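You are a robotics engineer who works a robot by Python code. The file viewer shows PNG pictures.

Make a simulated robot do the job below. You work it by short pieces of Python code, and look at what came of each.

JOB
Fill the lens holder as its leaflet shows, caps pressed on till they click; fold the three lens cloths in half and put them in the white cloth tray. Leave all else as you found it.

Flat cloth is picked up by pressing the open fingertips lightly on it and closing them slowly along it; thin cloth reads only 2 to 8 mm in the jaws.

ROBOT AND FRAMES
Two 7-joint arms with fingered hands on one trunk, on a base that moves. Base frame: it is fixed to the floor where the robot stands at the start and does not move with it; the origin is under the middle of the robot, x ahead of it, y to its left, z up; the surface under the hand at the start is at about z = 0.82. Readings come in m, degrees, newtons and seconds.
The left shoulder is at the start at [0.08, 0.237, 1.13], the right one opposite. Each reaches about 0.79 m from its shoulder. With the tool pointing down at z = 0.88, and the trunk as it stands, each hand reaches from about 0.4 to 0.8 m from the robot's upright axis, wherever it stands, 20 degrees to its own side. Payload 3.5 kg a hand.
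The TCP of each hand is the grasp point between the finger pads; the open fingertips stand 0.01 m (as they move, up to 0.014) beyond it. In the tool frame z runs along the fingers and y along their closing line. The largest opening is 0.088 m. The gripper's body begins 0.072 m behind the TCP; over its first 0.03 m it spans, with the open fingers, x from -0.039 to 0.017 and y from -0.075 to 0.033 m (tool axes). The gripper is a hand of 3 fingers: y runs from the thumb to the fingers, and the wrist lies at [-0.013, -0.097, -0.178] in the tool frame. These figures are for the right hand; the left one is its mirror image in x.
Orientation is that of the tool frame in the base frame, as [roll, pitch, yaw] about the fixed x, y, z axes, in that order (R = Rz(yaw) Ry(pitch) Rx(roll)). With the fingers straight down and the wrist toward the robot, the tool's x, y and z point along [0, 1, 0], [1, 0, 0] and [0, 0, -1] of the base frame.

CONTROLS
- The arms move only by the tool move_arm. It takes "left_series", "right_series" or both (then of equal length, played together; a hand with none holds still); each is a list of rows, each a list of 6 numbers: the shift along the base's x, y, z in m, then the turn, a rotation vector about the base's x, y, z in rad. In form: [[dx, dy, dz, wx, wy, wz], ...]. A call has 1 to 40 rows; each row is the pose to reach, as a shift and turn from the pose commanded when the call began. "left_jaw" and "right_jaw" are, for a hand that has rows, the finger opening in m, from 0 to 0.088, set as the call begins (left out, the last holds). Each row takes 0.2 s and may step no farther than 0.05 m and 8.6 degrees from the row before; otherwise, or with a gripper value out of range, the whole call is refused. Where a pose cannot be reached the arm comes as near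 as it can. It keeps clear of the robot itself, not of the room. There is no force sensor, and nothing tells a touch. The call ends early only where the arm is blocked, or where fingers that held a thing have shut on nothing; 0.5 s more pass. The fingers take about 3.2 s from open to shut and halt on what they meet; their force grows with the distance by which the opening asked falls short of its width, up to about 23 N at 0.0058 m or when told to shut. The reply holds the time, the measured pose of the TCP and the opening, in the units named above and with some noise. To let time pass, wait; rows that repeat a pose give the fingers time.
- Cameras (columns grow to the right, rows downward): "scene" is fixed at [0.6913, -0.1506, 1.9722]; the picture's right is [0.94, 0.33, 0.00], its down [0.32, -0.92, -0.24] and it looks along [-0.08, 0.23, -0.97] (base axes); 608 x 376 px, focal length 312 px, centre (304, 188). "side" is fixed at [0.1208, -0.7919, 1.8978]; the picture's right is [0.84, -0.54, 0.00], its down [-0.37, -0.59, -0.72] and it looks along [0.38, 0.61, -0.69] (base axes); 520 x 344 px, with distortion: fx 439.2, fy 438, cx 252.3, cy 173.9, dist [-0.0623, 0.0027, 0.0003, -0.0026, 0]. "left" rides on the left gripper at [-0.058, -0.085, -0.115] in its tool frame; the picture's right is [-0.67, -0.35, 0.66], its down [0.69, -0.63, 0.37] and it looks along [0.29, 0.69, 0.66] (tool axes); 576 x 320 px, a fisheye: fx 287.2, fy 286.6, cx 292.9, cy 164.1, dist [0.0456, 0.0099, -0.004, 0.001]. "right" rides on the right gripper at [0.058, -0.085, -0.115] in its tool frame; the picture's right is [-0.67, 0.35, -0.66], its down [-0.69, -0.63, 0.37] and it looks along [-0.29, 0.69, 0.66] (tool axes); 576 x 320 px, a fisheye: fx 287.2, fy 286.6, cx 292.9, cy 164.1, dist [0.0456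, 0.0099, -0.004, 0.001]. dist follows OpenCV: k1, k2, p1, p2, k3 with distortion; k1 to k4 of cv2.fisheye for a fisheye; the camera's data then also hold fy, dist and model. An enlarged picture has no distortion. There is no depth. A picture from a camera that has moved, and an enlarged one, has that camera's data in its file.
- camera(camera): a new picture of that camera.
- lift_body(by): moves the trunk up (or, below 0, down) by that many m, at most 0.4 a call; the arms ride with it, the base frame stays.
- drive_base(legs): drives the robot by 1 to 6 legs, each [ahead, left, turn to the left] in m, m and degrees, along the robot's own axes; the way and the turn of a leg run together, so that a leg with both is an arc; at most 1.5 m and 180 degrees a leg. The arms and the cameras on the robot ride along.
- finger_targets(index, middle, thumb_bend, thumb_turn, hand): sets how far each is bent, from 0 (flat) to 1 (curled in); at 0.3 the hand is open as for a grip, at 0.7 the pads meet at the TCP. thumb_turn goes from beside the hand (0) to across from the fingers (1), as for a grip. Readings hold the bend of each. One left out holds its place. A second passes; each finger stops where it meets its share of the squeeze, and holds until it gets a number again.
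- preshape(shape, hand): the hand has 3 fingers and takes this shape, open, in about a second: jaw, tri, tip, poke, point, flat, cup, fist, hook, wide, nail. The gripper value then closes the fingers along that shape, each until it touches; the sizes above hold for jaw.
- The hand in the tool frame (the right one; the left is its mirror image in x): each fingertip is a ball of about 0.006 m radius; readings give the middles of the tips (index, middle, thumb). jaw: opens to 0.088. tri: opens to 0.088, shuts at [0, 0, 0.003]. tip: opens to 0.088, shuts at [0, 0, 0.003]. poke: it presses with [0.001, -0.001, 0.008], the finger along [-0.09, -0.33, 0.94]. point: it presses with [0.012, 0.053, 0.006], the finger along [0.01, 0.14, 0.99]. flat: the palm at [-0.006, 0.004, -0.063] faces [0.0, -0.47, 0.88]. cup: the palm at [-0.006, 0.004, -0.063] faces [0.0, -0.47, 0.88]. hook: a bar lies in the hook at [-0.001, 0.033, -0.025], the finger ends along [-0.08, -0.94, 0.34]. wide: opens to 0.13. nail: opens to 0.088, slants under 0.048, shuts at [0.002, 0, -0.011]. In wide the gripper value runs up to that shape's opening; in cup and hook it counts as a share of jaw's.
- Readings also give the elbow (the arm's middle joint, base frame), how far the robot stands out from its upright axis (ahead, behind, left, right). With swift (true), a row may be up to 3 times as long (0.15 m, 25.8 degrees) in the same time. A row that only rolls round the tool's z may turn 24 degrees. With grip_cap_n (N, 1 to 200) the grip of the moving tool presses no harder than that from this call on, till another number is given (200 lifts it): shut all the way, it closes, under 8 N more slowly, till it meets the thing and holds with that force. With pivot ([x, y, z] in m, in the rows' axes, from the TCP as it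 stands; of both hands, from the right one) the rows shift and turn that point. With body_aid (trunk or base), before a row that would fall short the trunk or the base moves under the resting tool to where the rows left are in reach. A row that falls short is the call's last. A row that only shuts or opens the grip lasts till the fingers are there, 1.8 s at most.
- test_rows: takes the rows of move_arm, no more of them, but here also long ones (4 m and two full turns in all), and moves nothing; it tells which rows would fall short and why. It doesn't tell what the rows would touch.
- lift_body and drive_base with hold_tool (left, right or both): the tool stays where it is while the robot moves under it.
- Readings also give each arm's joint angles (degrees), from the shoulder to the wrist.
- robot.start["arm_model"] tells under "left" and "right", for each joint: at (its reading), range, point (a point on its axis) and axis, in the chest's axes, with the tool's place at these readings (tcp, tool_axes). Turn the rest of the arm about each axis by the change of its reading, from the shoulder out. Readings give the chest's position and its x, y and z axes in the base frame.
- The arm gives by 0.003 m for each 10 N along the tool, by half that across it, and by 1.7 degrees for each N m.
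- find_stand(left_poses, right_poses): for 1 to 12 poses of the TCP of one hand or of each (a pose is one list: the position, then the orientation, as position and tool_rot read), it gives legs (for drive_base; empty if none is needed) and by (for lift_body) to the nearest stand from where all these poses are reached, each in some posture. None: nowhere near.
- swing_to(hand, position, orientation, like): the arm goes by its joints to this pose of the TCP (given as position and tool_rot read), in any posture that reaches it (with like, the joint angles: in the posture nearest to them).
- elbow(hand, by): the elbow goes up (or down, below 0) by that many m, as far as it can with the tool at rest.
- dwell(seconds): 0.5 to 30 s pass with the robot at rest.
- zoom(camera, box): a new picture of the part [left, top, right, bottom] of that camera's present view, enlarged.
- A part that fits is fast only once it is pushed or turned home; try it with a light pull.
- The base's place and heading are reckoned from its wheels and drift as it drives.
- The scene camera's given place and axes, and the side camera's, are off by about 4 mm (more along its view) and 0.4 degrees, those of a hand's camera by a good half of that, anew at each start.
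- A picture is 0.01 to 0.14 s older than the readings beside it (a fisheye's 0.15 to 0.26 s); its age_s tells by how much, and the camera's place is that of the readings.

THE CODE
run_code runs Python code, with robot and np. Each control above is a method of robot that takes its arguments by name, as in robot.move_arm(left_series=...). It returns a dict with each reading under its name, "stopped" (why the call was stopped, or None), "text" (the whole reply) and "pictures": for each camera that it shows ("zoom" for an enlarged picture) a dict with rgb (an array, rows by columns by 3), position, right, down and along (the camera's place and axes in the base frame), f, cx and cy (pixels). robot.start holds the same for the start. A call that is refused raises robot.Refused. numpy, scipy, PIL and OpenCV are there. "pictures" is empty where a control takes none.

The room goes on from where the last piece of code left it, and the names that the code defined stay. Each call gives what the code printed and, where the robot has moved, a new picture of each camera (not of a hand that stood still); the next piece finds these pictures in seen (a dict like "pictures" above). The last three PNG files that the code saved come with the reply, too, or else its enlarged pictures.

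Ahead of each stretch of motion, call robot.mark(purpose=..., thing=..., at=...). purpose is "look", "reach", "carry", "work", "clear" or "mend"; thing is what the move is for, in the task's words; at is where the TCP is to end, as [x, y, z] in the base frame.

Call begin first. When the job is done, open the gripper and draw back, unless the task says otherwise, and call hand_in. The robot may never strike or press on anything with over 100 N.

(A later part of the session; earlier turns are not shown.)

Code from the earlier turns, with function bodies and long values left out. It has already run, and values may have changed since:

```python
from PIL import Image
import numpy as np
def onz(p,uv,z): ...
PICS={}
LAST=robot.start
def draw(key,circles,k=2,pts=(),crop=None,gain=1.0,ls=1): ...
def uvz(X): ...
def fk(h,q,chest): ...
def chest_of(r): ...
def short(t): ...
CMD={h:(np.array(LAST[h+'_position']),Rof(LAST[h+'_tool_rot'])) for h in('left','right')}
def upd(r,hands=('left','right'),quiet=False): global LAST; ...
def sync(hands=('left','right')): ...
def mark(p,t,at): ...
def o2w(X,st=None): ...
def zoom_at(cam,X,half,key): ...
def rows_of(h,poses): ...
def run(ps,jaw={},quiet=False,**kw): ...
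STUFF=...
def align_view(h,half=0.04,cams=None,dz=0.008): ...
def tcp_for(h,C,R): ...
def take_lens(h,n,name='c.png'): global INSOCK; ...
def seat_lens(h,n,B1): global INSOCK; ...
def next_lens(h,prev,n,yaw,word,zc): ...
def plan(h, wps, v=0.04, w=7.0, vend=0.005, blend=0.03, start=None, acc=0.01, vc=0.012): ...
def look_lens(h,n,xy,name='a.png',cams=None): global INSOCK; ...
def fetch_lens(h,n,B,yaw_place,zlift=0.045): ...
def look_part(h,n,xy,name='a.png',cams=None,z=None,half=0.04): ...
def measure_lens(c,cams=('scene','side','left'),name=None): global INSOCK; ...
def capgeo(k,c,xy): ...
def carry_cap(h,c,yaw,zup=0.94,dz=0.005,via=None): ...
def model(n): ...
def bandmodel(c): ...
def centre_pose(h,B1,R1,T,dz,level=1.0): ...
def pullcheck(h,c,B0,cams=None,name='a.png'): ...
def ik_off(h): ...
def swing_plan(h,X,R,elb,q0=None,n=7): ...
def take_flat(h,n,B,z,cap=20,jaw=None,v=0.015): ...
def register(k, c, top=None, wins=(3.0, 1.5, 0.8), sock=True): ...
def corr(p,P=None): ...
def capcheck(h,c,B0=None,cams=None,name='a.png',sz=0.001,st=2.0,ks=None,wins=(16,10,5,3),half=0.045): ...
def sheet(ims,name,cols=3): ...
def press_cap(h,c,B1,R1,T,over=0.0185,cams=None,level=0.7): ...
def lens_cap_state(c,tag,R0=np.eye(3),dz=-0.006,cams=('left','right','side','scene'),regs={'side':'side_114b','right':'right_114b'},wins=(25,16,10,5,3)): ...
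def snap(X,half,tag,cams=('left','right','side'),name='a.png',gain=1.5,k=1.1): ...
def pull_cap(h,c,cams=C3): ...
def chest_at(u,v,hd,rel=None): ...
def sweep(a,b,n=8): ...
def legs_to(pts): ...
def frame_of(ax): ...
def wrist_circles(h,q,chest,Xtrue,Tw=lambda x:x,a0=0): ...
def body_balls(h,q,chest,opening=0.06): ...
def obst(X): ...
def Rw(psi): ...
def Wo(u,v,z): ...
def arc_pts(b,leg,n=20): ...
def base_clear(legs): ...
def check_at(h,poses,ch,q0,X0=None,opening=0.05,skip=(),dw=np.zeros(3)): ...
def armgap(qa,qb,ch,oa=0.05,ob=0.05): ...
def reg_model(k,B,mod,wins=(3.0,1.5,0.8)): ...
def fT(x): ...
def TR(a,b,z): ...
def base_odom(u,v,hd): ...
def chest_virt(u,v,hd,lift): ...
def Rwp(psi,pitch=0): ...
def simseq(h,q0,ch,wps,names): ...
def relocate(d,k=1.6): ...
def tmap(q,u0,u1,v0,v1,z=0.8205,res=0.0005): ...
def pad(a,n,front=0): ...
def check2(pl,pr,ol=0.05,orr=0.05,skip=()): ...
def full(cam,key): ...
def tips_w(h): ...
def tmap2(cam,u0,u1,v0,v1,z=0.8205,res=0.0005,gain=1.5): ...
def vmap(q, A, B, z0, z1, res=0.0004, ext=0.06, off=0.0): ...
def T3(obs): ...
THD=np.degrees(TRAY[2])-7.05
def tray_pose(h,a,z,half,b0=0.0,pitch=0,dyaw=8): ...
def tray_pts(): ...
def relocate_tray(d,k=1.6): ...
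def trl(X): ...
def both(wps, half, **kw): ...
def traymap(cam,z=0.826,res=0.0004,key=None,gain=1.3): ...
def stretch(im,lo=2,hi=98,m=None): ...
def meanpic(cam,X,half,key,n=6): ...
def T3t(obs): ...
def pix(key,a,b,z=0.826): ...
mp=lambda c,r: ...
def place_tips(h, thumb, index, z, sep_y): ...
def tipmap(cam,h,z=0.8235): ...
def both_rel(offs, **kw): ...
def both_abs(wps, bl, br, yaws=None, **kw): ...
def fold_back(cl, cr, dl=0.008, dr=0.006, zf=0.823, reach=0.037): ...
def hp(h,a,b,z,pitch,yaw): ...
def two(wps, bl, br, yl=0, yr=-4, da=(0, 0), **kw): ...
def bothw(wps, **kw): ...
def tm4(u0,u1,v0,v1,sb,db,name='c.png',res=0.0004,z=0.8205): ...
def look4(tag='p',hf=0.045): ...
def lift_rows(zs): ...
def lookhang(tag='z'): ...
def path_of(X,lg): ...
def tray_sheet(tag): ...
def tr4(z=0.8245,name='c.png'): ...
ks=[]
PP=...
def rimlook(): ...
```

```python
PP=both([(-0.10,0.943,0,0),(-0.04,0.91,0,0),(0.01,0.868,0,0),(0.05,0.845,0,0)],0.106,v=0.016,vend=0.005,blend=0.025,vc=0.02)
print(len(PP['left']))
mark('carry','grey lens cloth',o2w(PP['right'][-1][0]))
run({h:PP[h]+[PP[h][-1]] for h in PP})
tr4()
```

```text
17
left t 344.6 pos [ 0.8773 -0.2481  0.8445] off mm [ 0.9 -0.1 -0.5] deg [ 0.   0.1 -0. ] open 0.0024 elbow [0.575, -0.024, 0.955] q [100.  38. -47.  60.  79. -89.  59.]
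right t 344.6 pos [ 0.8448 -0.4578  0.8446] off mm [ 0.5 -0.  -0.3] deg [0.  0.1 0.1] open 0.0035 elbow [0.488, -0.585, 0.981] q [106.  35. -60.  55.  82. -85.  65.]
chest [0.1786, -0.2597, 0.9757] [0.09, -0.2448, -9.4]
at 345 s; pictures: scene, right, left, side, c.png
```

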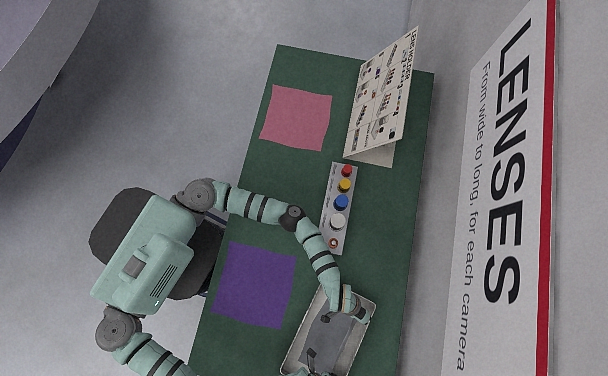

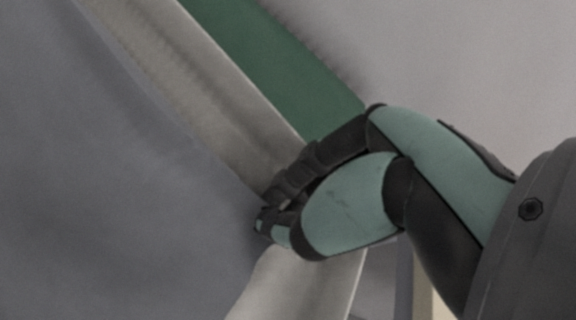

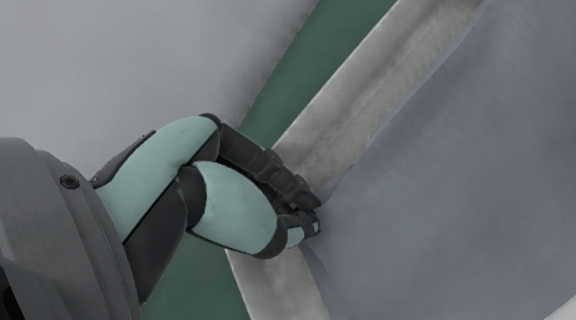

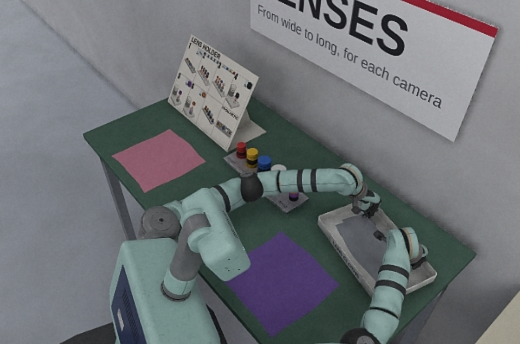

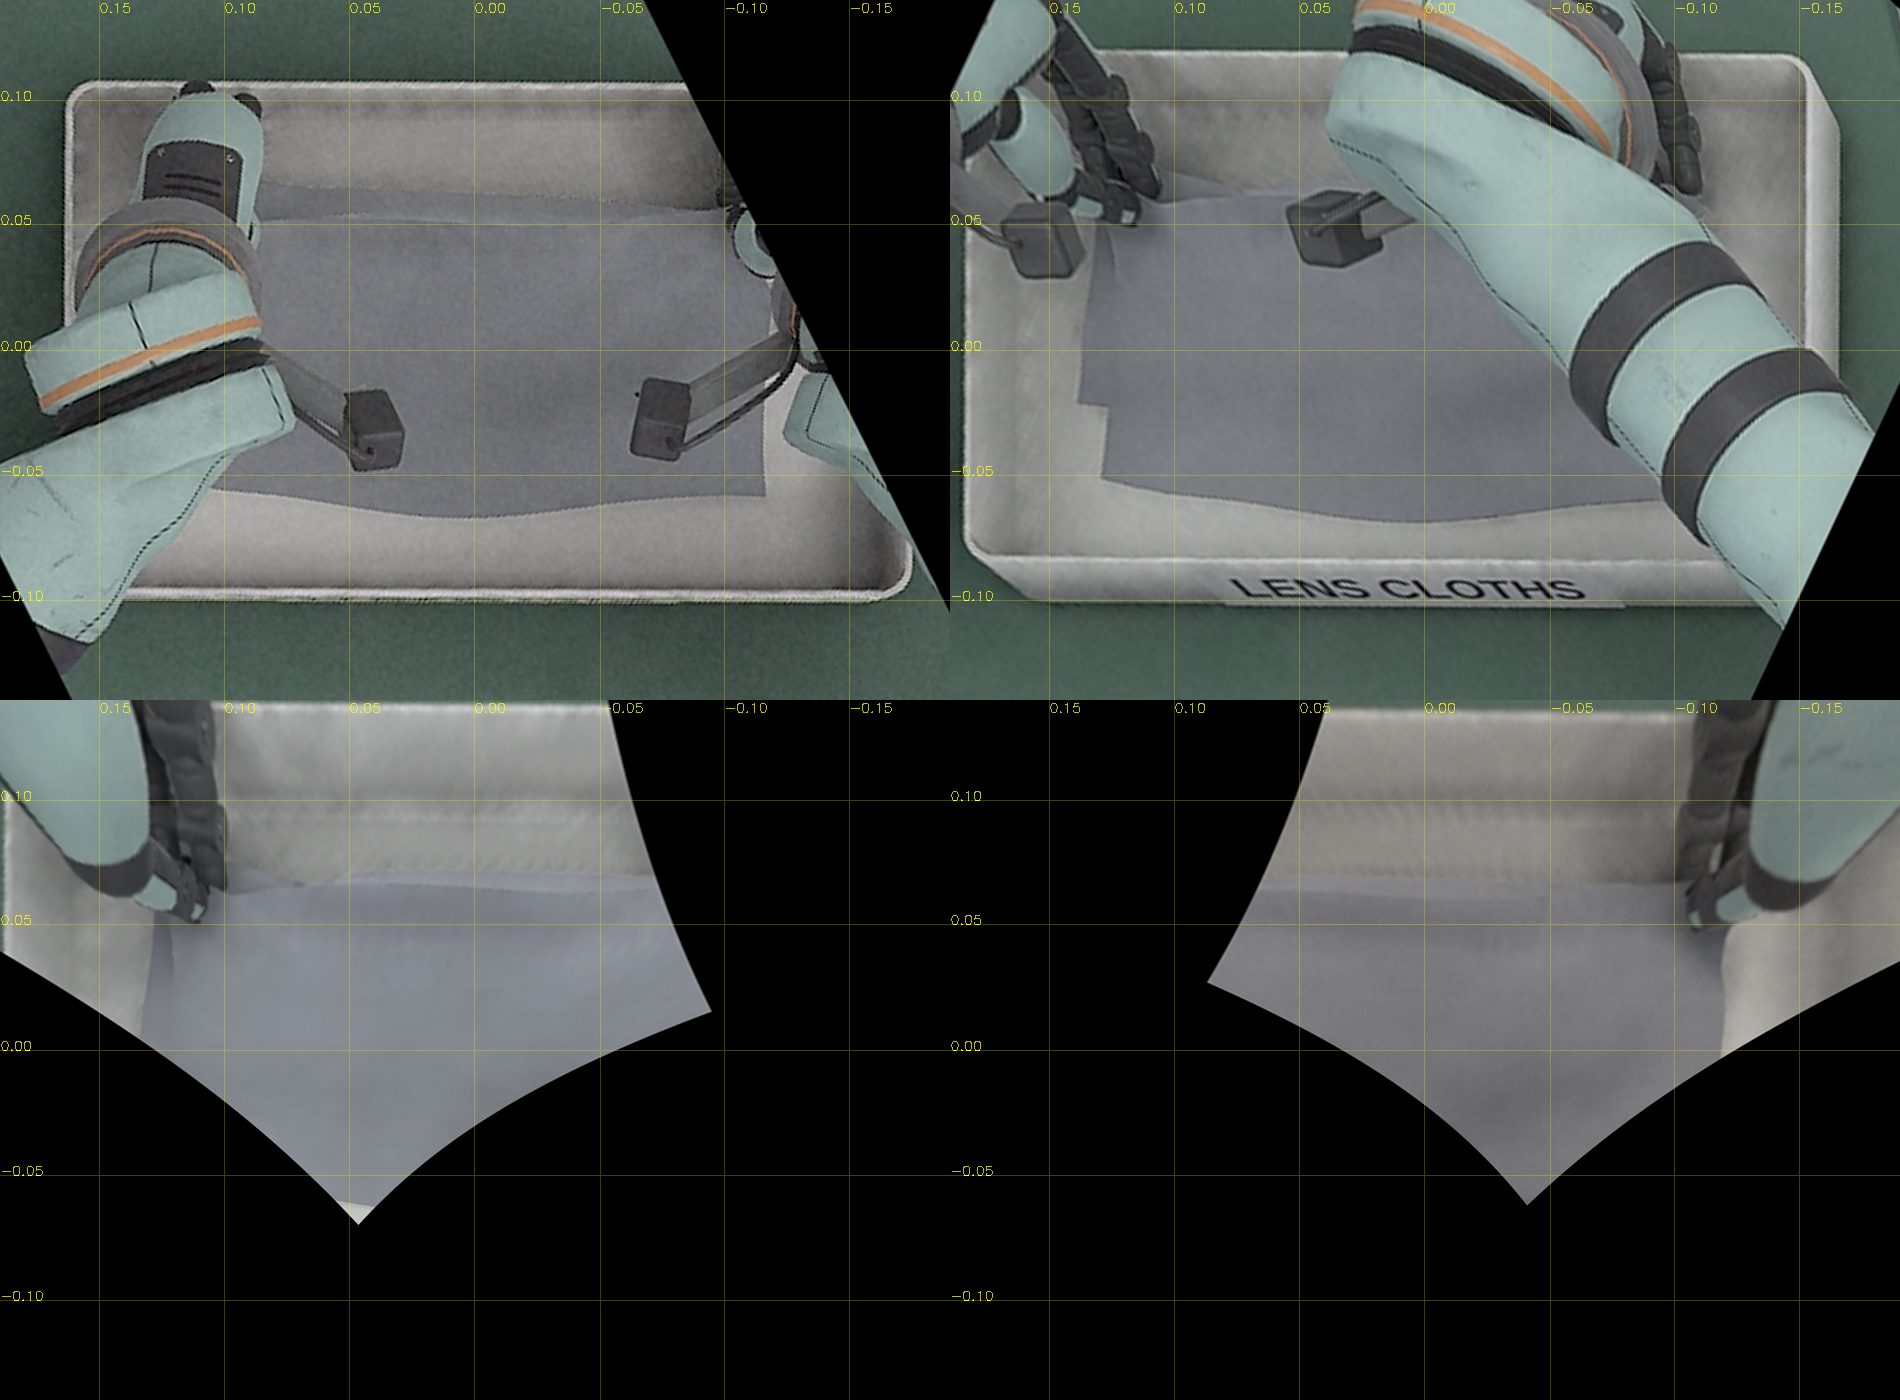

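```python
def bothp(wps,b=0,**kw):
    # (a,z,pitch) in the tray's frame; pitch absolute
    W_=[]
    for a,z,p in wps:
        u=uvz(TR(a,b,z)); W_.append((u[0],u[1],z,p,THD))
    return bothw(W_,**kw)
PP=bothp([(0.05,0.90,12),(0.075,0.975,28),(0.135,0.992,38),(0.138,0.957,40)],v=0.026,vend=0.006,blend=0.025,vc=0.018)
print(len(PP['left'])); check2(PP['left'],PP['right'],0.0,0.0)
PQ=bothp([(0.05,0.90,12),(0.075,0.975,28),(0.135,0.992,38),(0.138,0.957,40),(0.09,0.942,40),(0.035,0.912,40),(-0.01,0.884,37),(-0.042,0.866,30)],v=0.03,vend=0.02,blend=0.025,vc=0.03)
print(len(PQ['left'])); ql,qr=check2(PQ['left'],PQ['right'],0.0,0.0)
print(np.round(np.array(ql)[::2])); print(np.round(np.array(qr)[::2]))
```

```text
12
left end [101.  40. -49.  61.  37. -55.  62.] {}
right end [108.  37. -63.  57.  38. -54.  76.] {}
max j4 75.0 71.0 max j7 65.0 76.0 gap (0.061, 'cam', 'cam', 0)
every row is in reach
16
left end [ 79.  52. -43. 113.  47. -93.  88.] {'table': (0.021, 'upper', 15)}
right end [ 91.  52. -58. 110.  49. -94. 103.] {}
max j4 113.0 110.0 max j7 88.0 103.0 gap (0.061, 'cam', 'cam', 0)
every row is in reach
[[ 99.  40. -47.  64.  77. -89.  61.]
 [100.  44. -46.  73.  69. -86.  65.]
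 [102.  45. -46.  74.  59. -79.  65.]
 [104.  41. -47.  62.  46. -62.  59.]
 [ 98.  42. -48.  70.  36. -60.  66.]
 [ 90.  47. -46.  88.  35. -71.  76.]
 [ 83.  50. -44. 102.  35. -80.  82.]
 [ 80.  52. -43. 110.  41. -88.  86.]]
[[107.  37. -60.  59.  80. -84.  68.]
 [108.  42. -60.  69.  72. -82.  74.]
 [110.  43. -60.  71.  61. -76.  75.]
 [112.  38. -61.  58.  48. -61.  71.]
 [106.  40. -62.  66.  37. -60.  81.]
 [100.  46. -60.  85.  36. -72.  91.]
 [ 94.  50. -59.  99.  37. -82.  98.]
 [ 91.  51. -58. 107.  43. -91. 102.]]
at 345 s; pictures: scene, side
```

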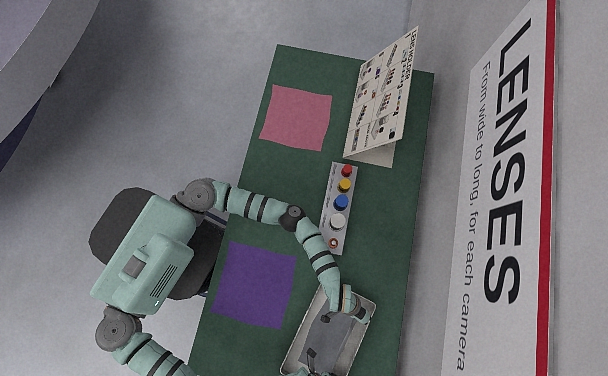

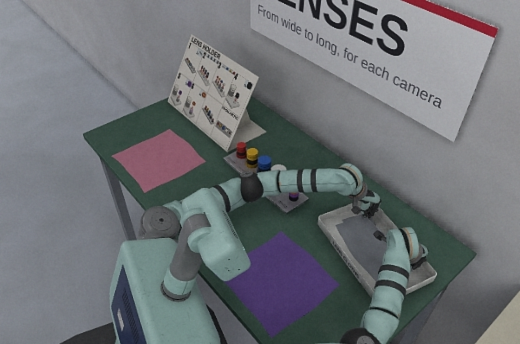

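```python
print(STUFF)
ch=chest_of(LAST)
for dz in (0,0.05,0.1):
  for pe in (30,20):
    PQ=bothp([(0.05,0.90,12),(0.075,0.975,28),(0.135,0.992,38),(0.138,0.957,40),(0.09,0.942,40),(0.035,0.912,40),(-0.01,0.884,min(37,pe+10)),(-0.042,0.866,pe)],v=0.03,vend=0.02,blend=0.025,vc=0.03)
    for h in('left','right'):
        c2=(ch[0]+[0,0,dz],ch[1])
        qs,best,_=check_at(h,PQ[h],c2,LAST[h+'_joint angles'],np.array(LAST[h+'_position'])+[0,0,dz],0.0)
        x,R,P,A=fk(h,qs[-1],c2)
        print(dz,pe,h,np.round(qs[-1]),'minj4',round(min(q[3] for q in qs)),'elbow',np.round(uvz(o2w(P[3])),3),{k:v for k,v in best.items() if v[0]<0.09})
```

```text
{'post': (np.float64(0.7616816723896872), np.float64(-0.033353618021035876), 0.0105, 0.886), 'Lr': (np.float64(0.7277246365884837), np.float64(0.23893714908205596), 0.016, 0.884), 'Ly': (np.float64(0.7350430451990495), np.float64(0.17937051592488149), 0.0195, 0.892), 'Lb': (np.float64(0.7431293685464521), np.float64(0.11386866800695654), 0.0225, 0.9), 'Lw': (np.float64(0.7523341833709941), np.float64(0.04042856023919538), 0.0255, 0.908)}
0 30 left [ 79.  52. -43. 113.  47. -93.  88.] minj4 61 elbow [0.57  0.019 0.891] {'wall': (0.074, 'finger', 7), 'table': (0.021, 'upper', 15), 'post': (0.079, 'fore', 9), 'Lw': (0.072, 'fore', 10)}
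0 30 right [ 91.  52. -58. 110.  49. -94. 103.] minj4 56 elbow [ 0.394 -0.728  0.934] {'table': (0.082, 'upper', 14)}
0 20 left [ 84.  52. -42. 107.  62. -97.  86.] minj4 61 elbow [0.578 0.009 0.911] {'wall': (0.074, 'finger', 7), 'table': (0.037, 'upper', 13), 'post': (0.079, 'fore', 9), 'Lw': (0.073, 'fore', 9)}
0 20 right [ 95.  52. -57. 105.  63. -96.  99.] minj4 57 elbow [ 0.402 -0.722  0.953] {'table': (0.083, 'palm', 0)}
0.05 30 left [ 72.  50. -43. 112.  38. -88.  87.] minj4 63 elbow [0.558 0.022 0.908] {'wall': (0.074, 'finger', 7), 'table': (0.038, 'upper', 15), 'post': (0.089, 'fore', 10), 'Lw': (0.082, 'fore', 10)}
0.05 30 right [ 84.  50. -58. 109.  40. -91. 103.] minj4 58 elbow [ 0.387 -0.726  0.95 ] {'table': (0.083, 'palm', 0)}
0.05 20 left [ 77.  50. -43. 107.  53. -93.  85.] minj4 63 elbow [0.568 0.012 0.928] {'wall': (0.074, 'finger', 7), 'table': (0.056, 'upper', 13), 'post': (0.088, 'fore', 10), 'Lw': (0.082, 'fore', 10)}
0.05 20 right [ 89.  50. -58. 105.  55. -93.  99.] minj4 59 elbow [ 0.397 -0.721  0.969] {'table': (0.084, 'palm', 0)}
0.1 30 left [ 67.  47. -45. 109.  29. -82.  87.] minj4 63 elbow [0.543 0.022 0.928] {'wall': (0.074, 'finger', 7), 'table': (0.058, 'upper', 15)}
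0.1 30 right [ 79.  47. -60. 106.  31. -87. 103.] minj4 58 elbow [ 0.379 -0.721  0.968] {'table': (0.083, 'palm', 15)}
0.1 20 left [ 71.  47. -44. 106.  45. -87.  84.] minj4 63 elbow [0.556 0.013 0.948] {'wall': (0.074, 'finger', 7), 'table': (0.077, 'upper', 13)}
0.1 20 right [ 83.  47. -59. 103.  47. -88.  99.] minj4 58 elbow [ 0.39  -0.718  0.988] {'table': (0.084, 'palm', 0)}
at 345 s; pictures: none, as the robot has not moved
```

```python
mark('mend','grey lens cloth',TR(0.138,-0.106,0.957))
r=robot.lift_body(by=0.07); upd(r,quiet=True); sync(); upd(r); print(r['stopped'])
for h in('left','right'): print(h,np.round(trl(o2w(CMD[h][0])),4))
PP=bothp([(0.075,0.978,22),(0.132,0.992,38),(0.135,0.957,40)],v=0.026,vend=0.006,blend=0.025,vc=0.018)
print(len(PP['left'])); check2(PP['left'],PP['right'],0.0,0.0)
```

```text
left t 346.0 pos [ 0.8791 -0.248   0.9112] off mm [0. 0. 0.] deg [0. 0. 0.] open 0.0024 elbow [0.534, -0.081, 1.03] q [ 93.  22. -26.  38.  59. -85.  41.]
right t 346.0 pos [ 0.8481 -0.4582  0.9114] off mm [0. 0. 0.] deg [0. 0. 0.] open 0.0035 elbow [0.464, -0.504, 1.055] q [ 99.  17. -31.  26.  58. -79.  44.]
chest [0.1437, -0.2539, 1.0581] [0.09, -0.2448, -9.4]
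None
left [0.0527 0.1065 0.9112]
right [ 0.0538 -0.1059  0.9114]
11
left end [ 86.  25. -34.  44.  19. -39.  50.] {}
right end [ 92.  20. -42.  37.  15. -40.  64.] {}
max j4 57.0 52.0 max j7 50.0 64.0 gap (0.062, 'cam', 'cam', 0)
every row is in reach
at 347 s; pictures: scene, right, left, side
```

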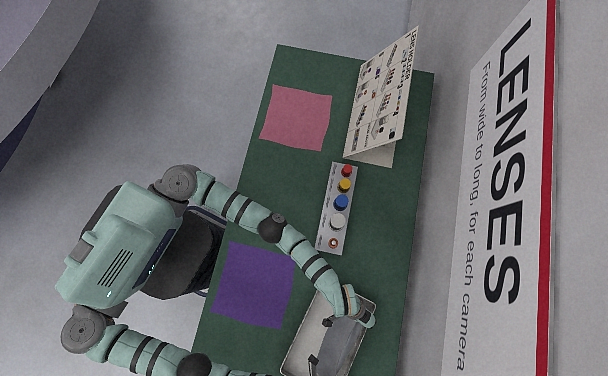

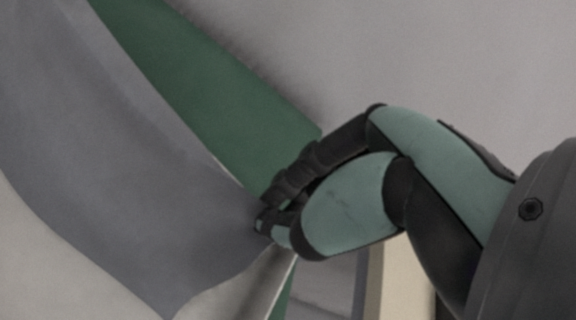

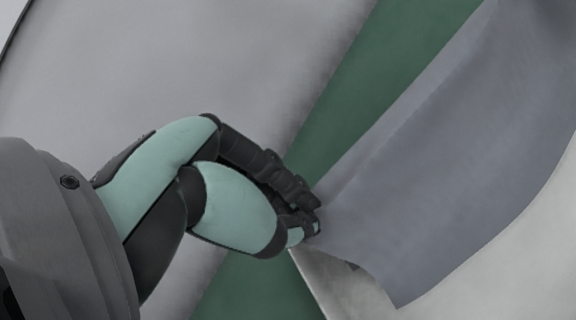

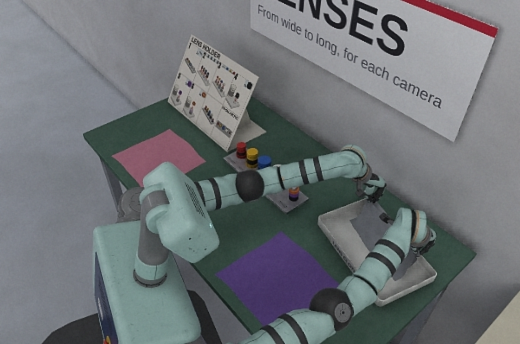

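```python
ql,qr=check2(PP['left'],PP['right'],0.0,0.0); print([round(q[3]) for q in qr])
run({h:PP[h]+[PP[h][-1]] for h in PP})
ks=[]
for cam,X,hf in (('scene',TR(0.13,0.03,0.88),0.13),('side',TR(0.13,0.09,0.87),0.08),('left',TR(0.14,0.08,0.87),0.08),('right',TR(0.14,-0.09,0.87),0.08),('scene',TR(0.13,0.10,0.87),0.06),('side',TR(0.13,-0.1,0.87),0.08)):
    kk='y%d'%len(ks)
    if zoom_at(cam,X,hf,kk) is not None: ks.append(kk)
sheet([draw(k,[],gain=1.4,k=1.0) for k in ks],'a.png',3)
```

```text
left end [ 86.  25. -34.  44.  19. -39.  50.] {}
right end [ 92.  20. -42.  37.  15. -40.  64.] {}
max j4 57.0 52.0 max j7 50.0 64.0 gap (0.062, 'cam', 'cam', 0)
every row is in reach
[34, 43, 49, 52, 51, 47, 42, 39, 38, 38, 37]
left t 349.4 pos [ 0.9587 -0.2611  0.9599] off mm [-1.8 -0.4  3. ] deg [ 0.1 -0.1 -0. ] open 0.0024 elbow [0.531, -0.058, 0.994] q [ 86.  24. -33.  46.  18. -40.  50.]
right t 349.4 pos [ 0.9255 -0.4699  0.9599] off mm [-2.7  0.9  2.8] deg [-0.4 -0.2  0. ] open 0.0035 elbow [0.456, -0.534, 1.011] q [ 91.  21. -41.  40.  14. -41.  64.]
chest [0.143, -0.2538, 1.0583] [0.0901, -0.2448, -9.4]
at 350 s; pictures: scene, right, left, side, a.png
```

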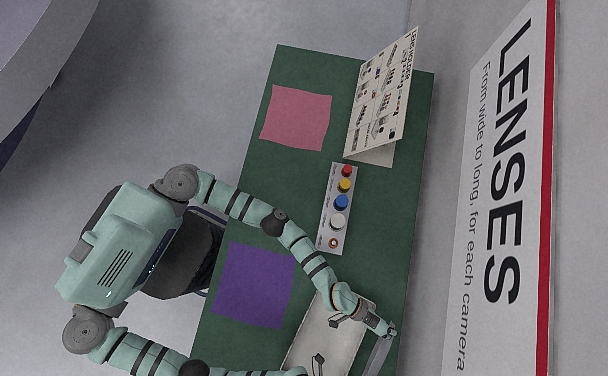

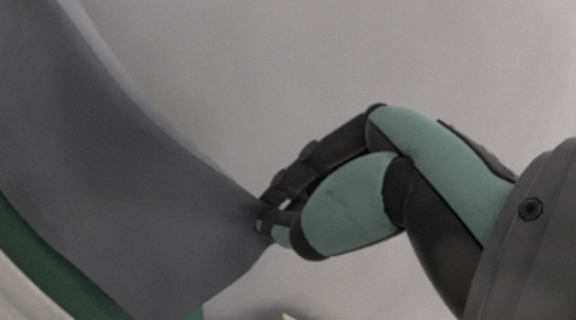

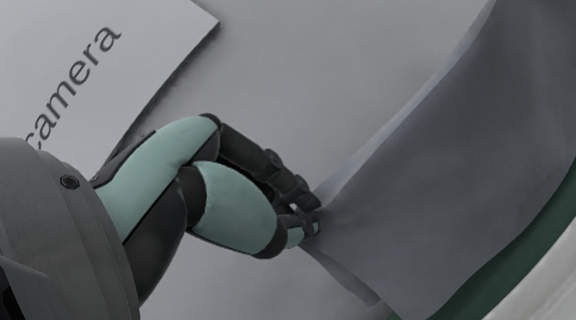

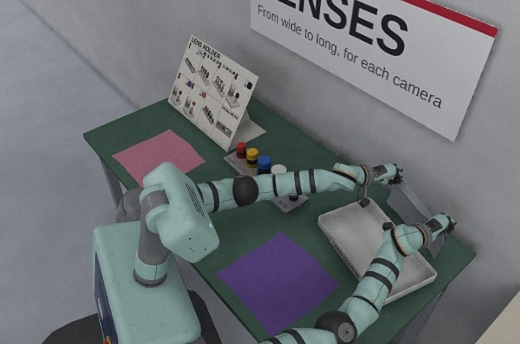

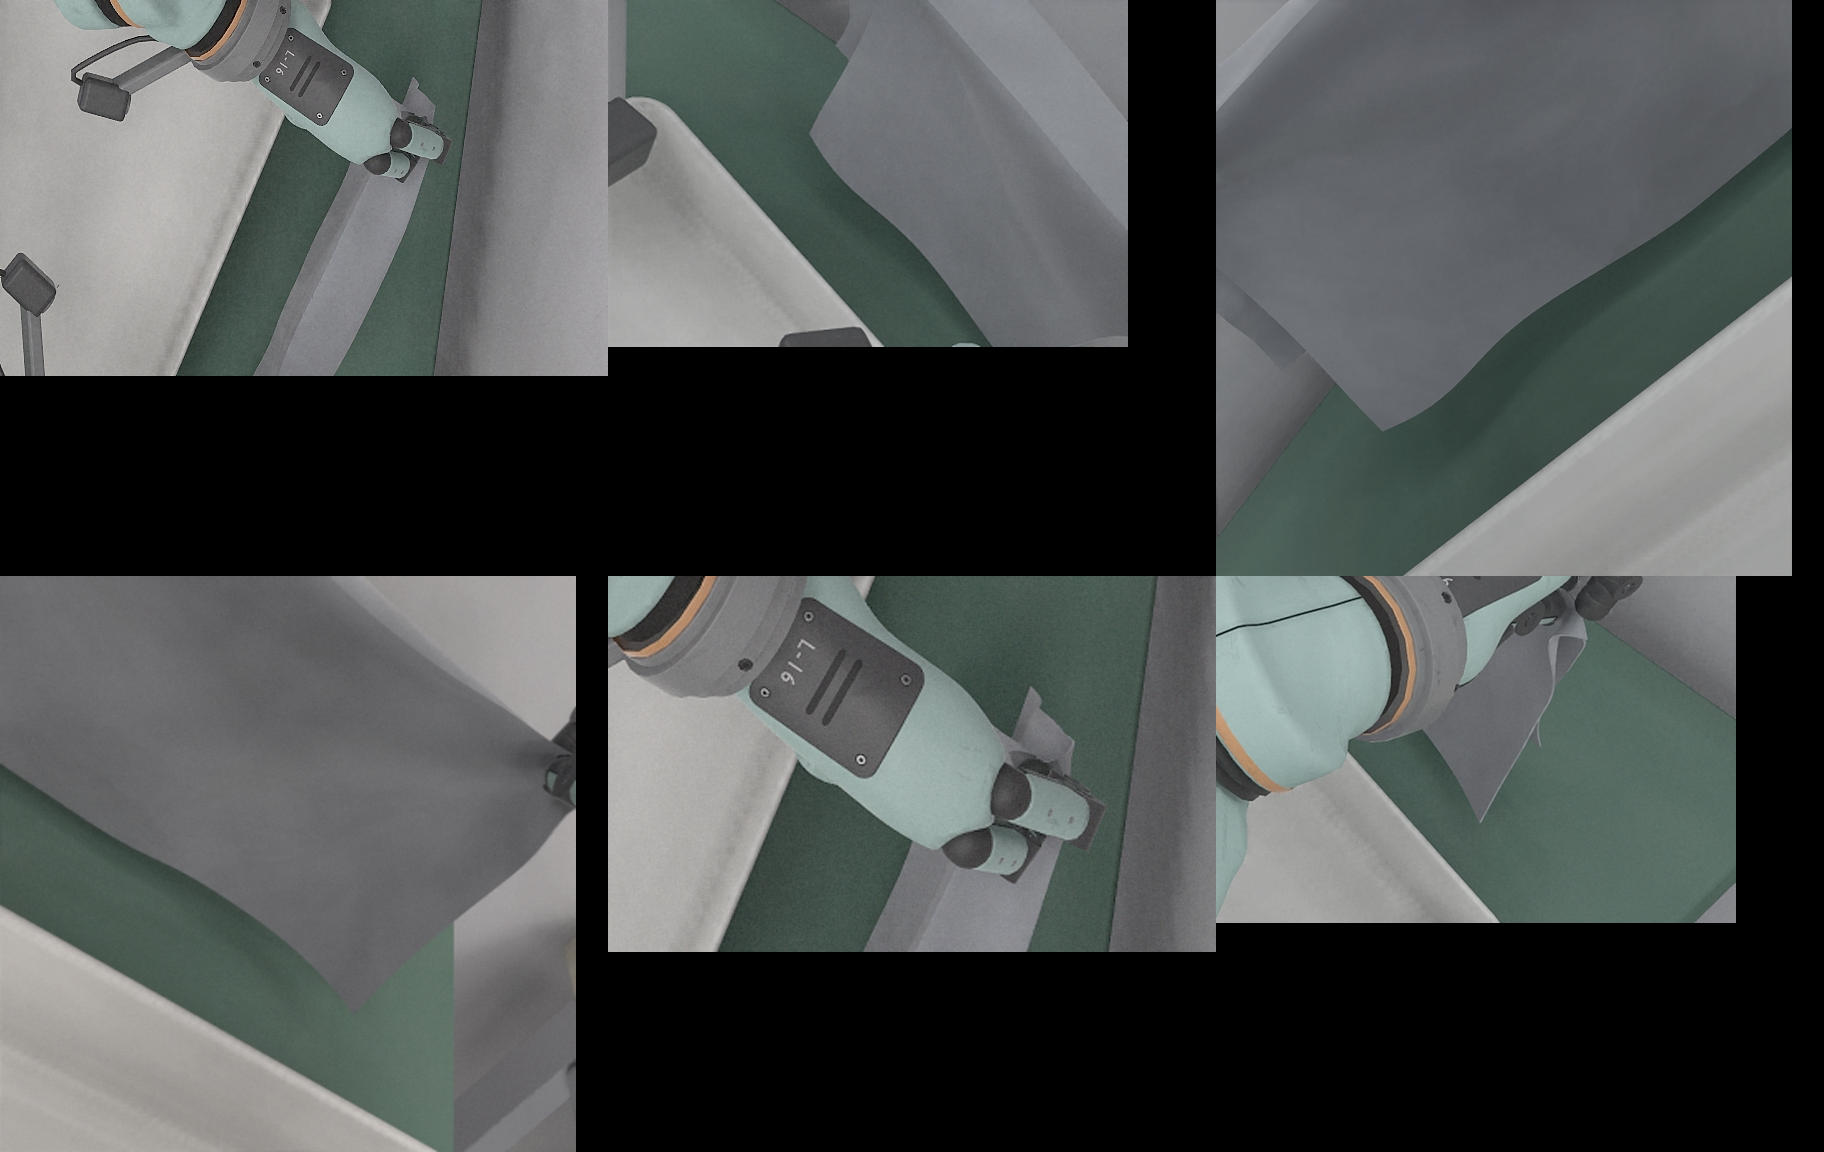

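```python
print('L far',T3t([('y2',(67,370)),('y1',(227,44)),('y4',(423,111))]))
print('L near',T3t([('y2',(167,431)),('y1',(202,133))]))
print('R near',T3t([('y3',(355,437)),('y5',(265,246))]))
q=corr(PICS['y5'])
for z in (0.85,0.86,0.87,0.88): print(z,np.round(trl(np.ravel(onz(q,np.array((324,170)),z))),3))
for h in('left','right'): print(h,np.round(trl(o2w(np.array(LAST[h+'_position']))),4))
```

```text
L far (array([0.1549, 0.1384, 0.8747]), [0.0028, 0.002, 0.0011])
L near (array([0.1321, 0.1201, 0.8577]), [0.0006, 0.0006])
R near (array([ 0.1282, -0.1165,  0.8442]), [0.0, 0.0])
0.85 [ 0.168 -0.102  0.85 ]
0.86 [ 0.16  -0.106  0.86 ]
0.87 [ 0.152 -0.11   0.87 ]
0.88 [ 0.144 -0.115  0.88 ]
left [0.1333 0.1056 0.9599]
right [ 0.1321 -0.1058  0.9599]
at 350 s; pictures: none, as the robot has not moved
```

```python
PP=bothp([(0.10,0.932,40),(0.04,0.902,40),(-0.005,0.881,38),(-0.04,0.867,32)],v=0.016,vend=0.005,blend=0.025,vc=0.02)
print(len(PP['left'])); check2(PP['left'],PP['right'],0.0,0.0)
mark('carry','grey lens cloth',o2w(PP['right'][-1][0]))
run({h:PP[h]+[PP[h][-1]] for h in PP})
tr4()
```

```text
14
left end [ 54.  29. -27. 100.  22. -77.  62.] {'table': (-0.01, 'upper', 13)}
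right end [ 59.  28. -34.  97.  20. -81.  75.] {'table': (0.009, 'upper', 13)}
max j4 100.0 97.0 max j7 62.0 76.0 gap (0.06, 'cam', 'cam', 0)
every row is in reach
STOPPED: stopped in row 10 (left hand): the arm was blocked; the commanded pose is now the measured one
left t 352.5 pos [ 0.8405 -0.2427  0.8954] off mm [53.1 -8.4 28.5] deg [-1.  -7.2 -0. ] open 0.0024 elbow [0.48, 0.019, 0.886] q [ 61.  30. -29.  89.  14. -64.  62.]
right t 352.5 pos [ 0.8069 -0.4529  0.8942] off mm [51.6 -8.6 27.1] deg [-1.1 -7.1 -0. ] open 0.0035 elbow [0.393, -0.605, 0.9] q [ 66.  28. -36.  86.  12. -68.  76.]
chest [0.1421, -0.2545, 1.0577] [0.0901, -0.2449, -9.4]
time: 352.5
left_position: [0.8405, -0.2427, 0.8954]
left_tool_rot: [140.8, -4.3, 76.2]
left_opening: 0.0024
left_shape: jaw
left_bend: [0.7, 0.71, 0.69, 1.0]
left_fingertips: [[-0.0059, 0.0064, 0.0029], [0.0098, 0.0053, 0.0017], [0.0003, -0.0039, 0.0017]]
left_joint angles: [60.7, 29.9, -29.1, 89.1, 13.8, -63.6, 62.3]
left_elbow: [0.48, 0.019, 0.886]
right_position: [0.8069, -0.4529, 0.8942]
right_tool_rot: [140.9, 0.7, 82.5]
right_opening: 0.0035
right_shape: jaw
right_bend: [0.7, 0.7, 0.69, 1.0]
right_fingertips: [[0.0049, 0.006, 0.0028], [-0.0087, 0.0054, 0.0034], [0.0011, -0.0045, 0.0004]
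Traceback (most recent call last):
  File "code189", line 4, in <module>
    run({h:PP[h]+[PP[h][-1]] for h in PP})
    ~~~^^^^^^^^^^^^^^^^^^^^^^^^^^^^^^^^^^^
  File "code19", line 44, in run
    if r['stopped']: print(r['text'][:600]); sync(tuple(ps)); raise RuntimeError('stopped')
                                                              ^^^^^^^^^^^^^^^^^^^^^^^^^^^^^
RuntimeError: stopped
at 353 s; pictures: scene, right, left, side
```

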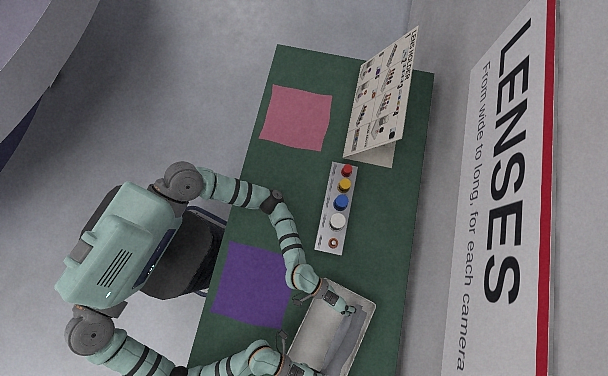

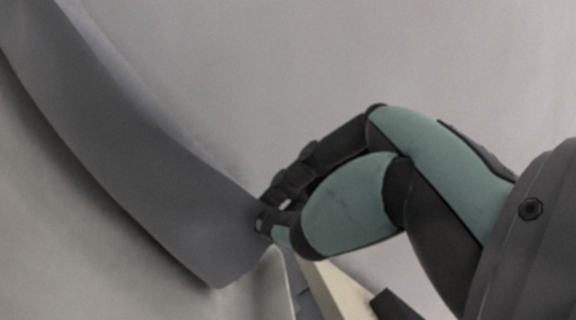

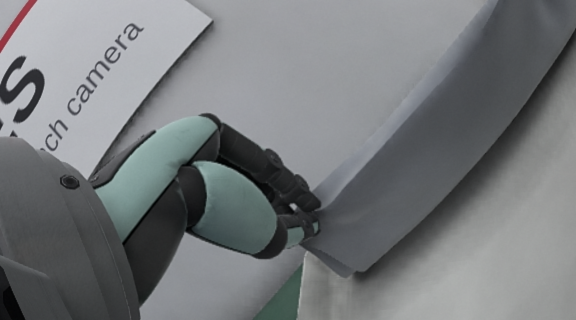

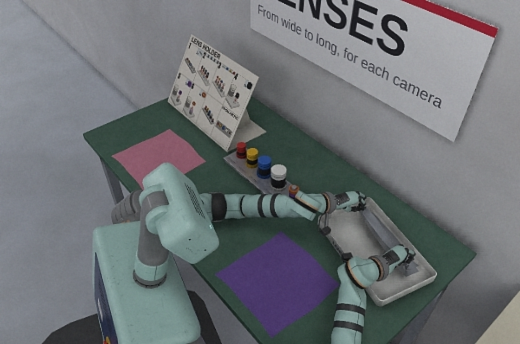

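```python
print(LAST['text'][-900:])
for h in('left','right'): print(h,np.round(trl(o2w(CMD[h][0])),4),np.round(uvz(o2w(np.array(LAST[h+'_elbow']))),3))
tr4()
ks=[]
for cam,X,hf in (('side',TR(0.05,0.10,0.85),0.07),('side',TR(0.05,-0.11,0.85),0.07),('scene',TR(0.05,0.02,0.85),0.12),('side',o2w(np.array(LAST['left_elbow'])),0.15),('scene',o2w(np.array(LAST['left_elbow'])),0.3),('left',TR(0.04,0.10,0.85),0.06)):
    kk='y%d'%len(ks)
    if zoom_at(cam,X,hf,kk) is not None: ks.append(kk)
sheet([draw(k,[],gain=1.4,k=1.0) for k in ks],'a.png',3)
```

```text
9.9, -29.1, 89.1, 13.8, -63.6, 62.3]
left_elbow: [0.48, 0.019, 0.886]
right_position: [0.8069, -0.4529, 0.8942]
right_tool_rot: [140.9, 0.7, 82.5]
right_opening: 0.0035
right_shape: jaw
right_bend: [0.7, 0.7, 0.69, 1.0]
right_fingertips: [[0.0049, 0.006, 0.0028], [-0.0087, 0.0054, 0.0034], [0.0011, -0.0045, 0.0004]]
right_joint angles: [65.6, 28.2, -36.4, 86.0, 11.7, -68.3, 75.6]
right_elbow: [0.393, -0.605, 0.9]
left joints allow a turn about the tool's z of: [50.0, -120.0]
right joints allow a turn about the tool's z of: [110.0, -60.0]
trunk travel left (down, up): [-0.142, 0.313]
robot x, y, heading: [0.0901, -0.2449, -9.4]
stands out: [0.76, 0.26, 0.4, 0.38]
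chest position: [0.1421, -0.2545, 1.0577]
chest axes: [[0.953, -0.1572, -0.2589], [0.1629, 0.9867, 0.0006], [0.2553, -0.0427, 0.9659]]
stopped in row 10 (left hand): the arm was blocked; the commanded pose is now the measured one
left [0.0137 0.1059 0.8954] [ 0.503 -0.034  0.886]
right [ 0.0123 -0.1069  0.8942] [ 0.357 -0.647  0.9  ]
at 353 s; pictures: c.png, a.png
```

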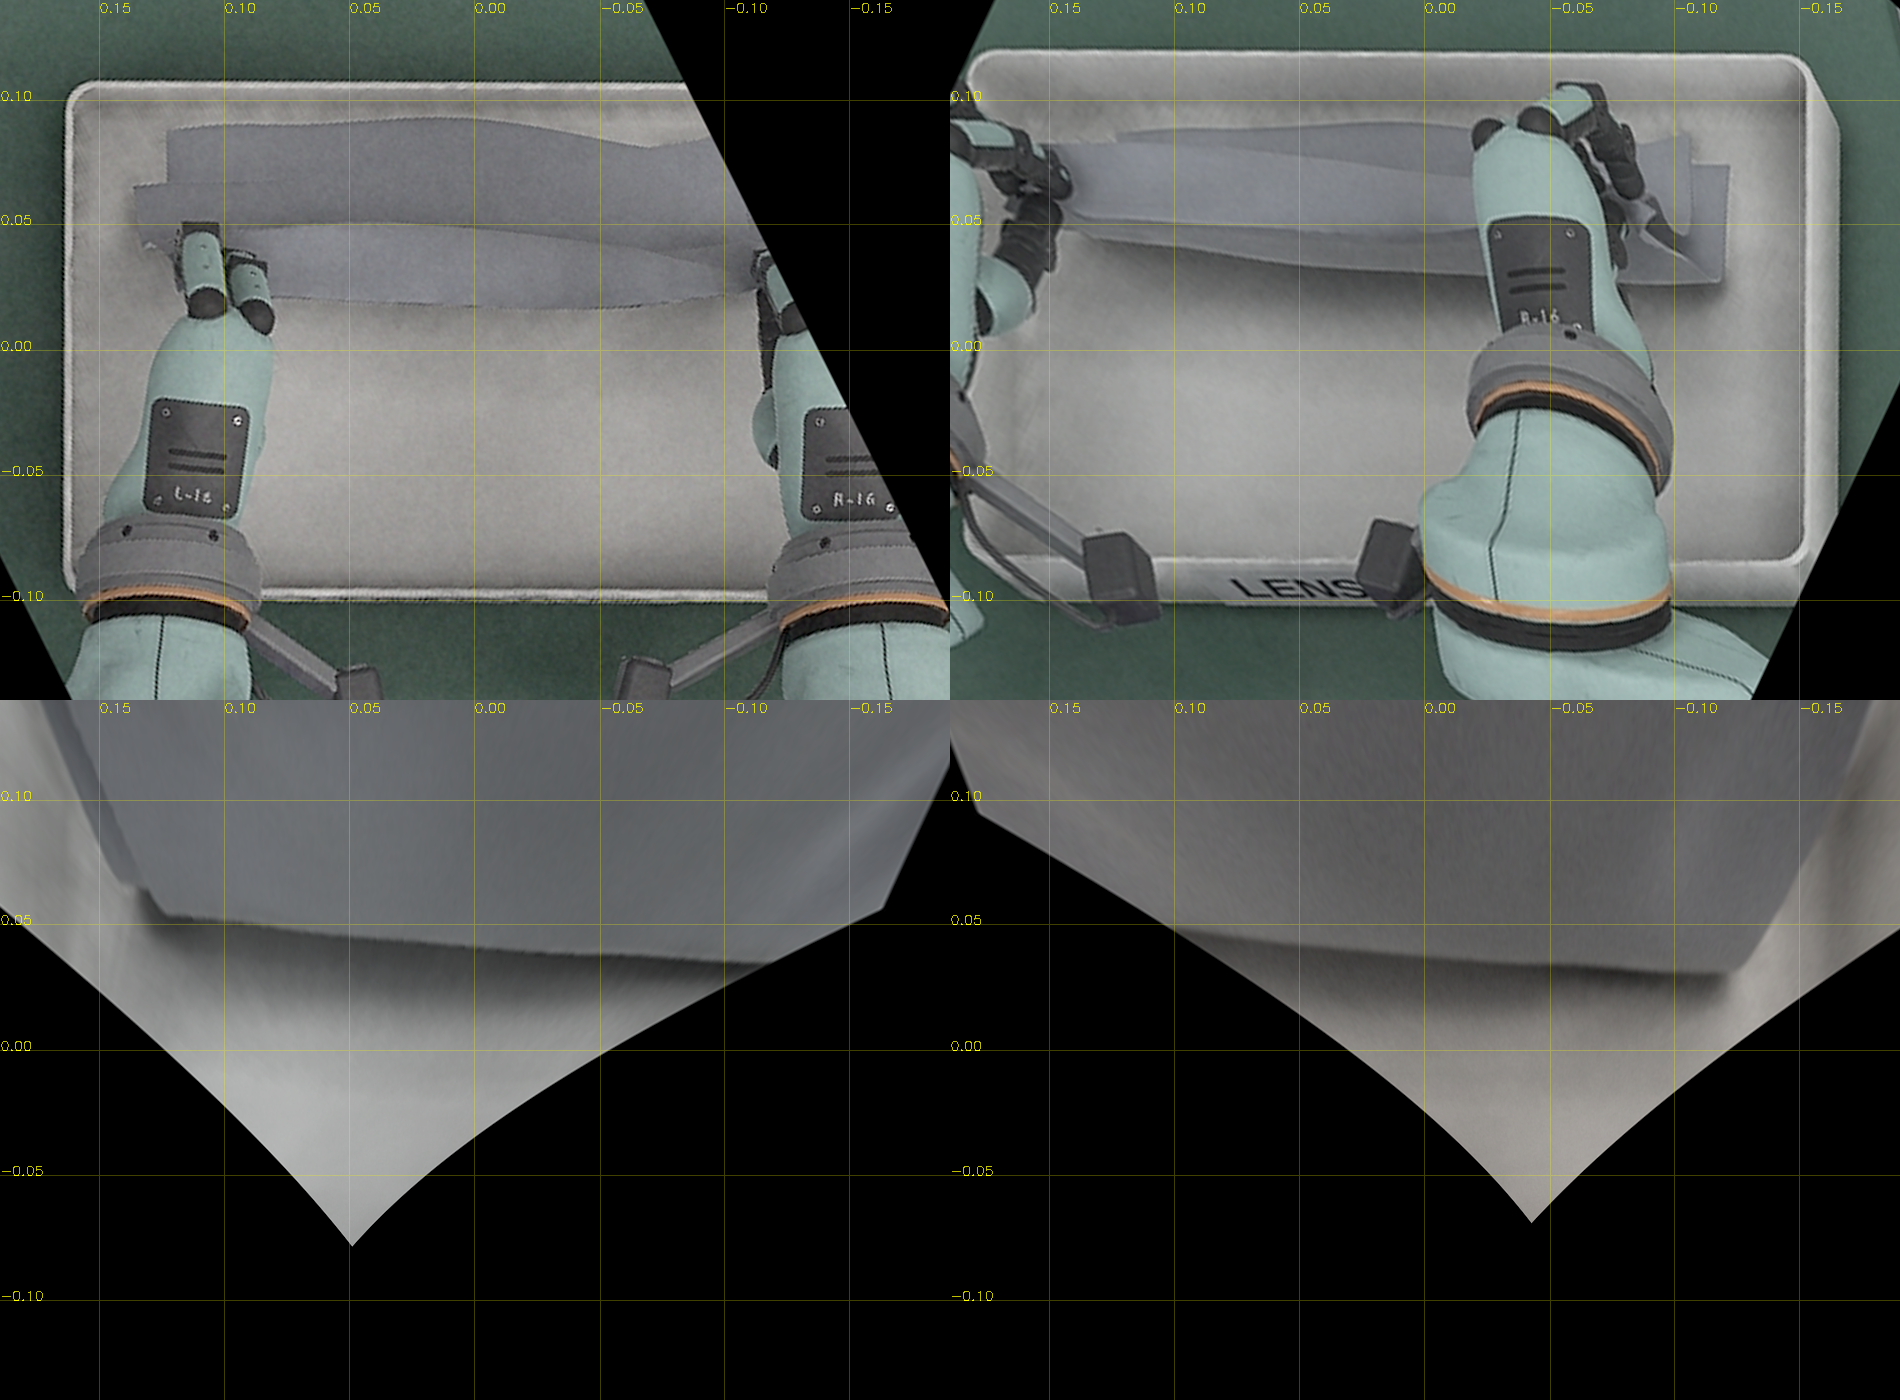

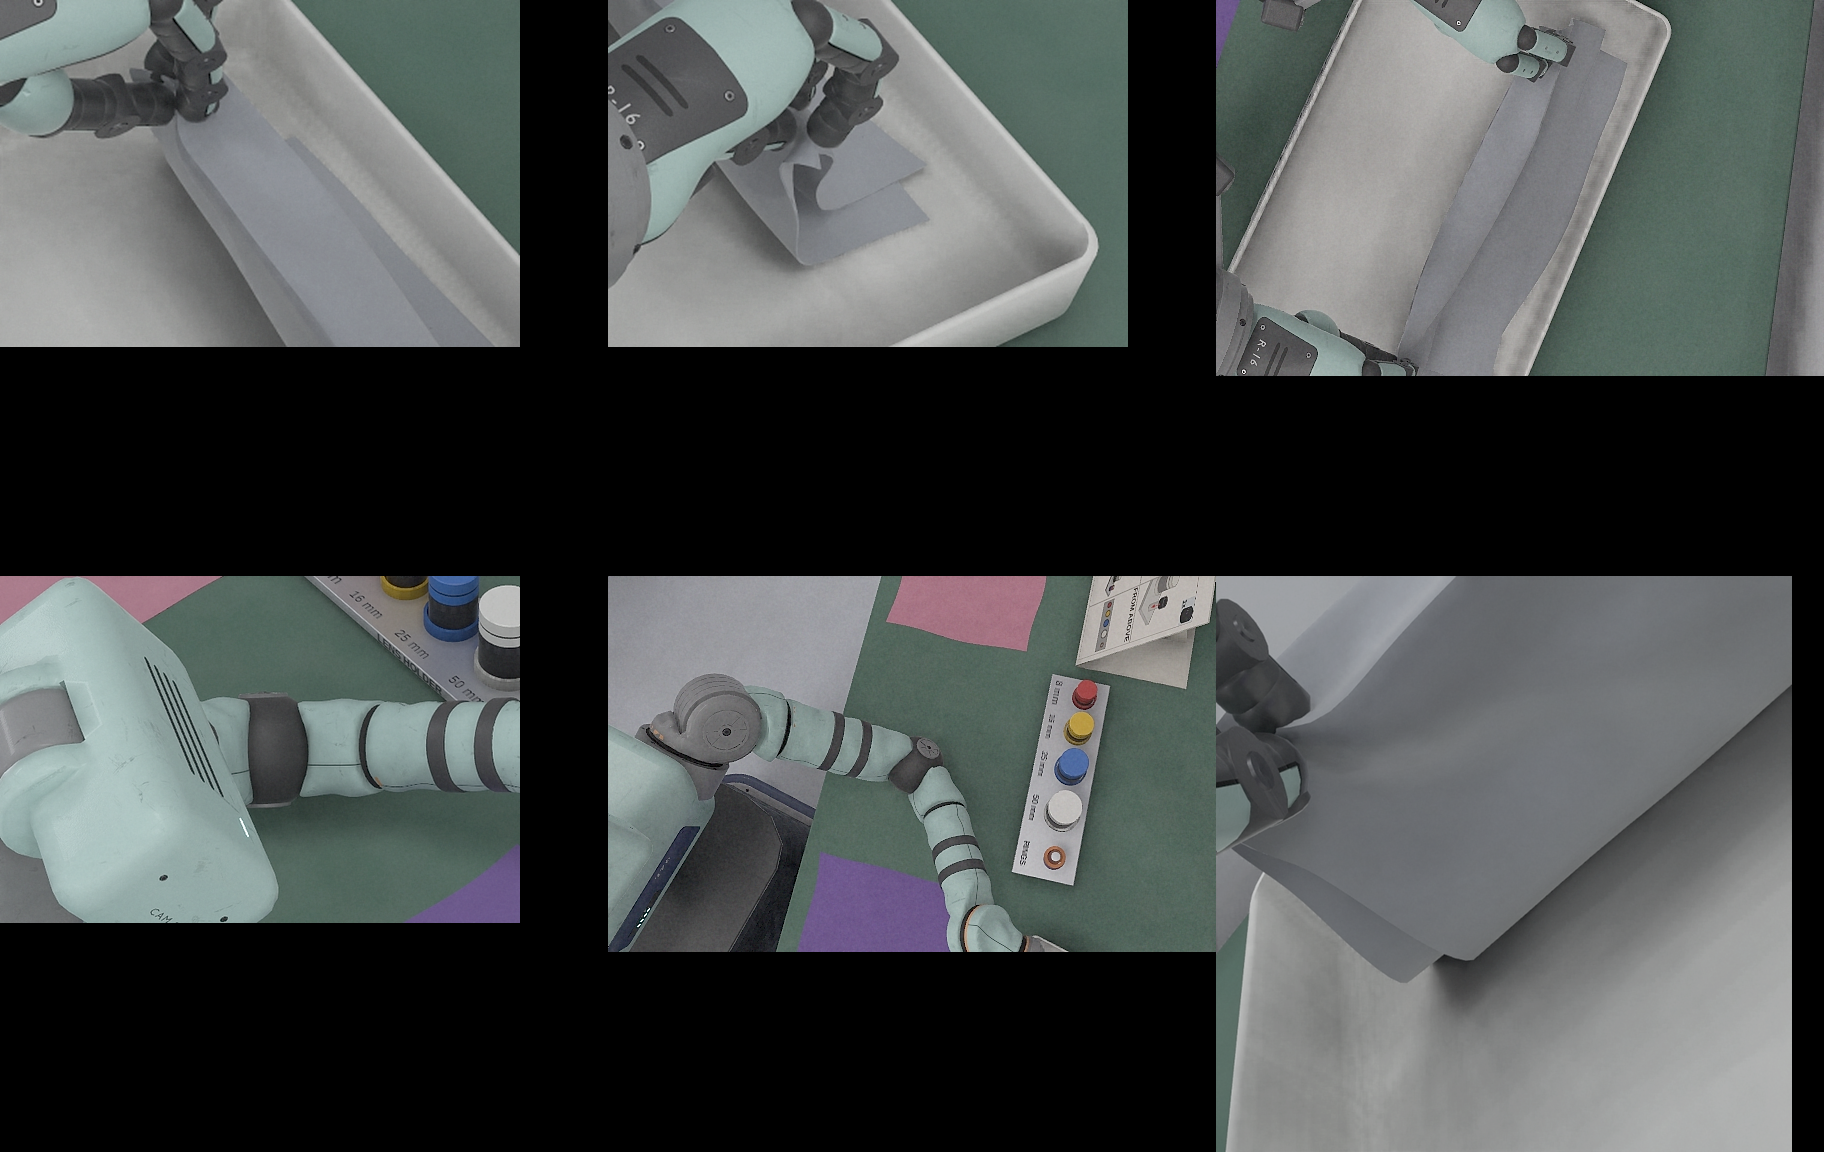

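```python
mark('mend','grey lens cloth',o2w(CMD['left'][0]))
for h,by in(('left',0.10),('right',0.07)):
    r=robot.elbow(hand=h,by=by); upd(r,quiet=True); print(r['stopped'],r[h+'_elbow'],r[h+'_joint angles'],np.round(np.array(r[h+'_position'])-CMD[h][0],4))
sync()
def gate(PP,ol=0.0,orr=0.0,lim=0.03):
    n=max(len(p) for p in PP.values()); ch=chest_of(LAST); ok=True
    for h,o in(('left',ol),('right',orr)):
        if h not in PP: continue
        qs,b,_=check_at(h,PP[h],ch,LAST[h+'_joint angles'],LAST[h+'_position'],o)
        bad={k:v for k,v in b.items() if v[0]<lim}
        print(h,np.round(qs[-1]),{k:v for k,v in b.items() if v[0]<0.06})
        if bad: ok=False
    t=robot.test_rows(**{h+'_series':rows_of(h,p+[p[-1]]*(n-len(p))) for h,p in PP.items()})['text']; print(short(t))
    if 'every row is in reach' not in t: ok=False
    if not ok: raise RuntimeError('gate')
PP=bothp([(-0.012,0.879,32),(-0.042,0.86,20)],v=0.012,vend=0.005,blend=0.02,vc=0.02)
print(len(PP['left'])); gate(PP)
```

```text
None [0.516, 0.06, 0.984] [77.9, 47.0, -61.2, 89.9, 19.6, -64.0, 93.4] [0.0014 0.0005 0.0002]
None [0.41, -0.641, 0.97] [78.0, 39.8, -59.2, 86.8, 19.1, -70.0, 97.2] [0.0005 0.0002 0.0004]
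7
left [ 79.  50. -61.  97.  48. -76.  88.] {}
right [ 78.  42. -57.  94.  46. -82.  92.] {}
every row is in reach
at 355 s; pictures: scene, side
```

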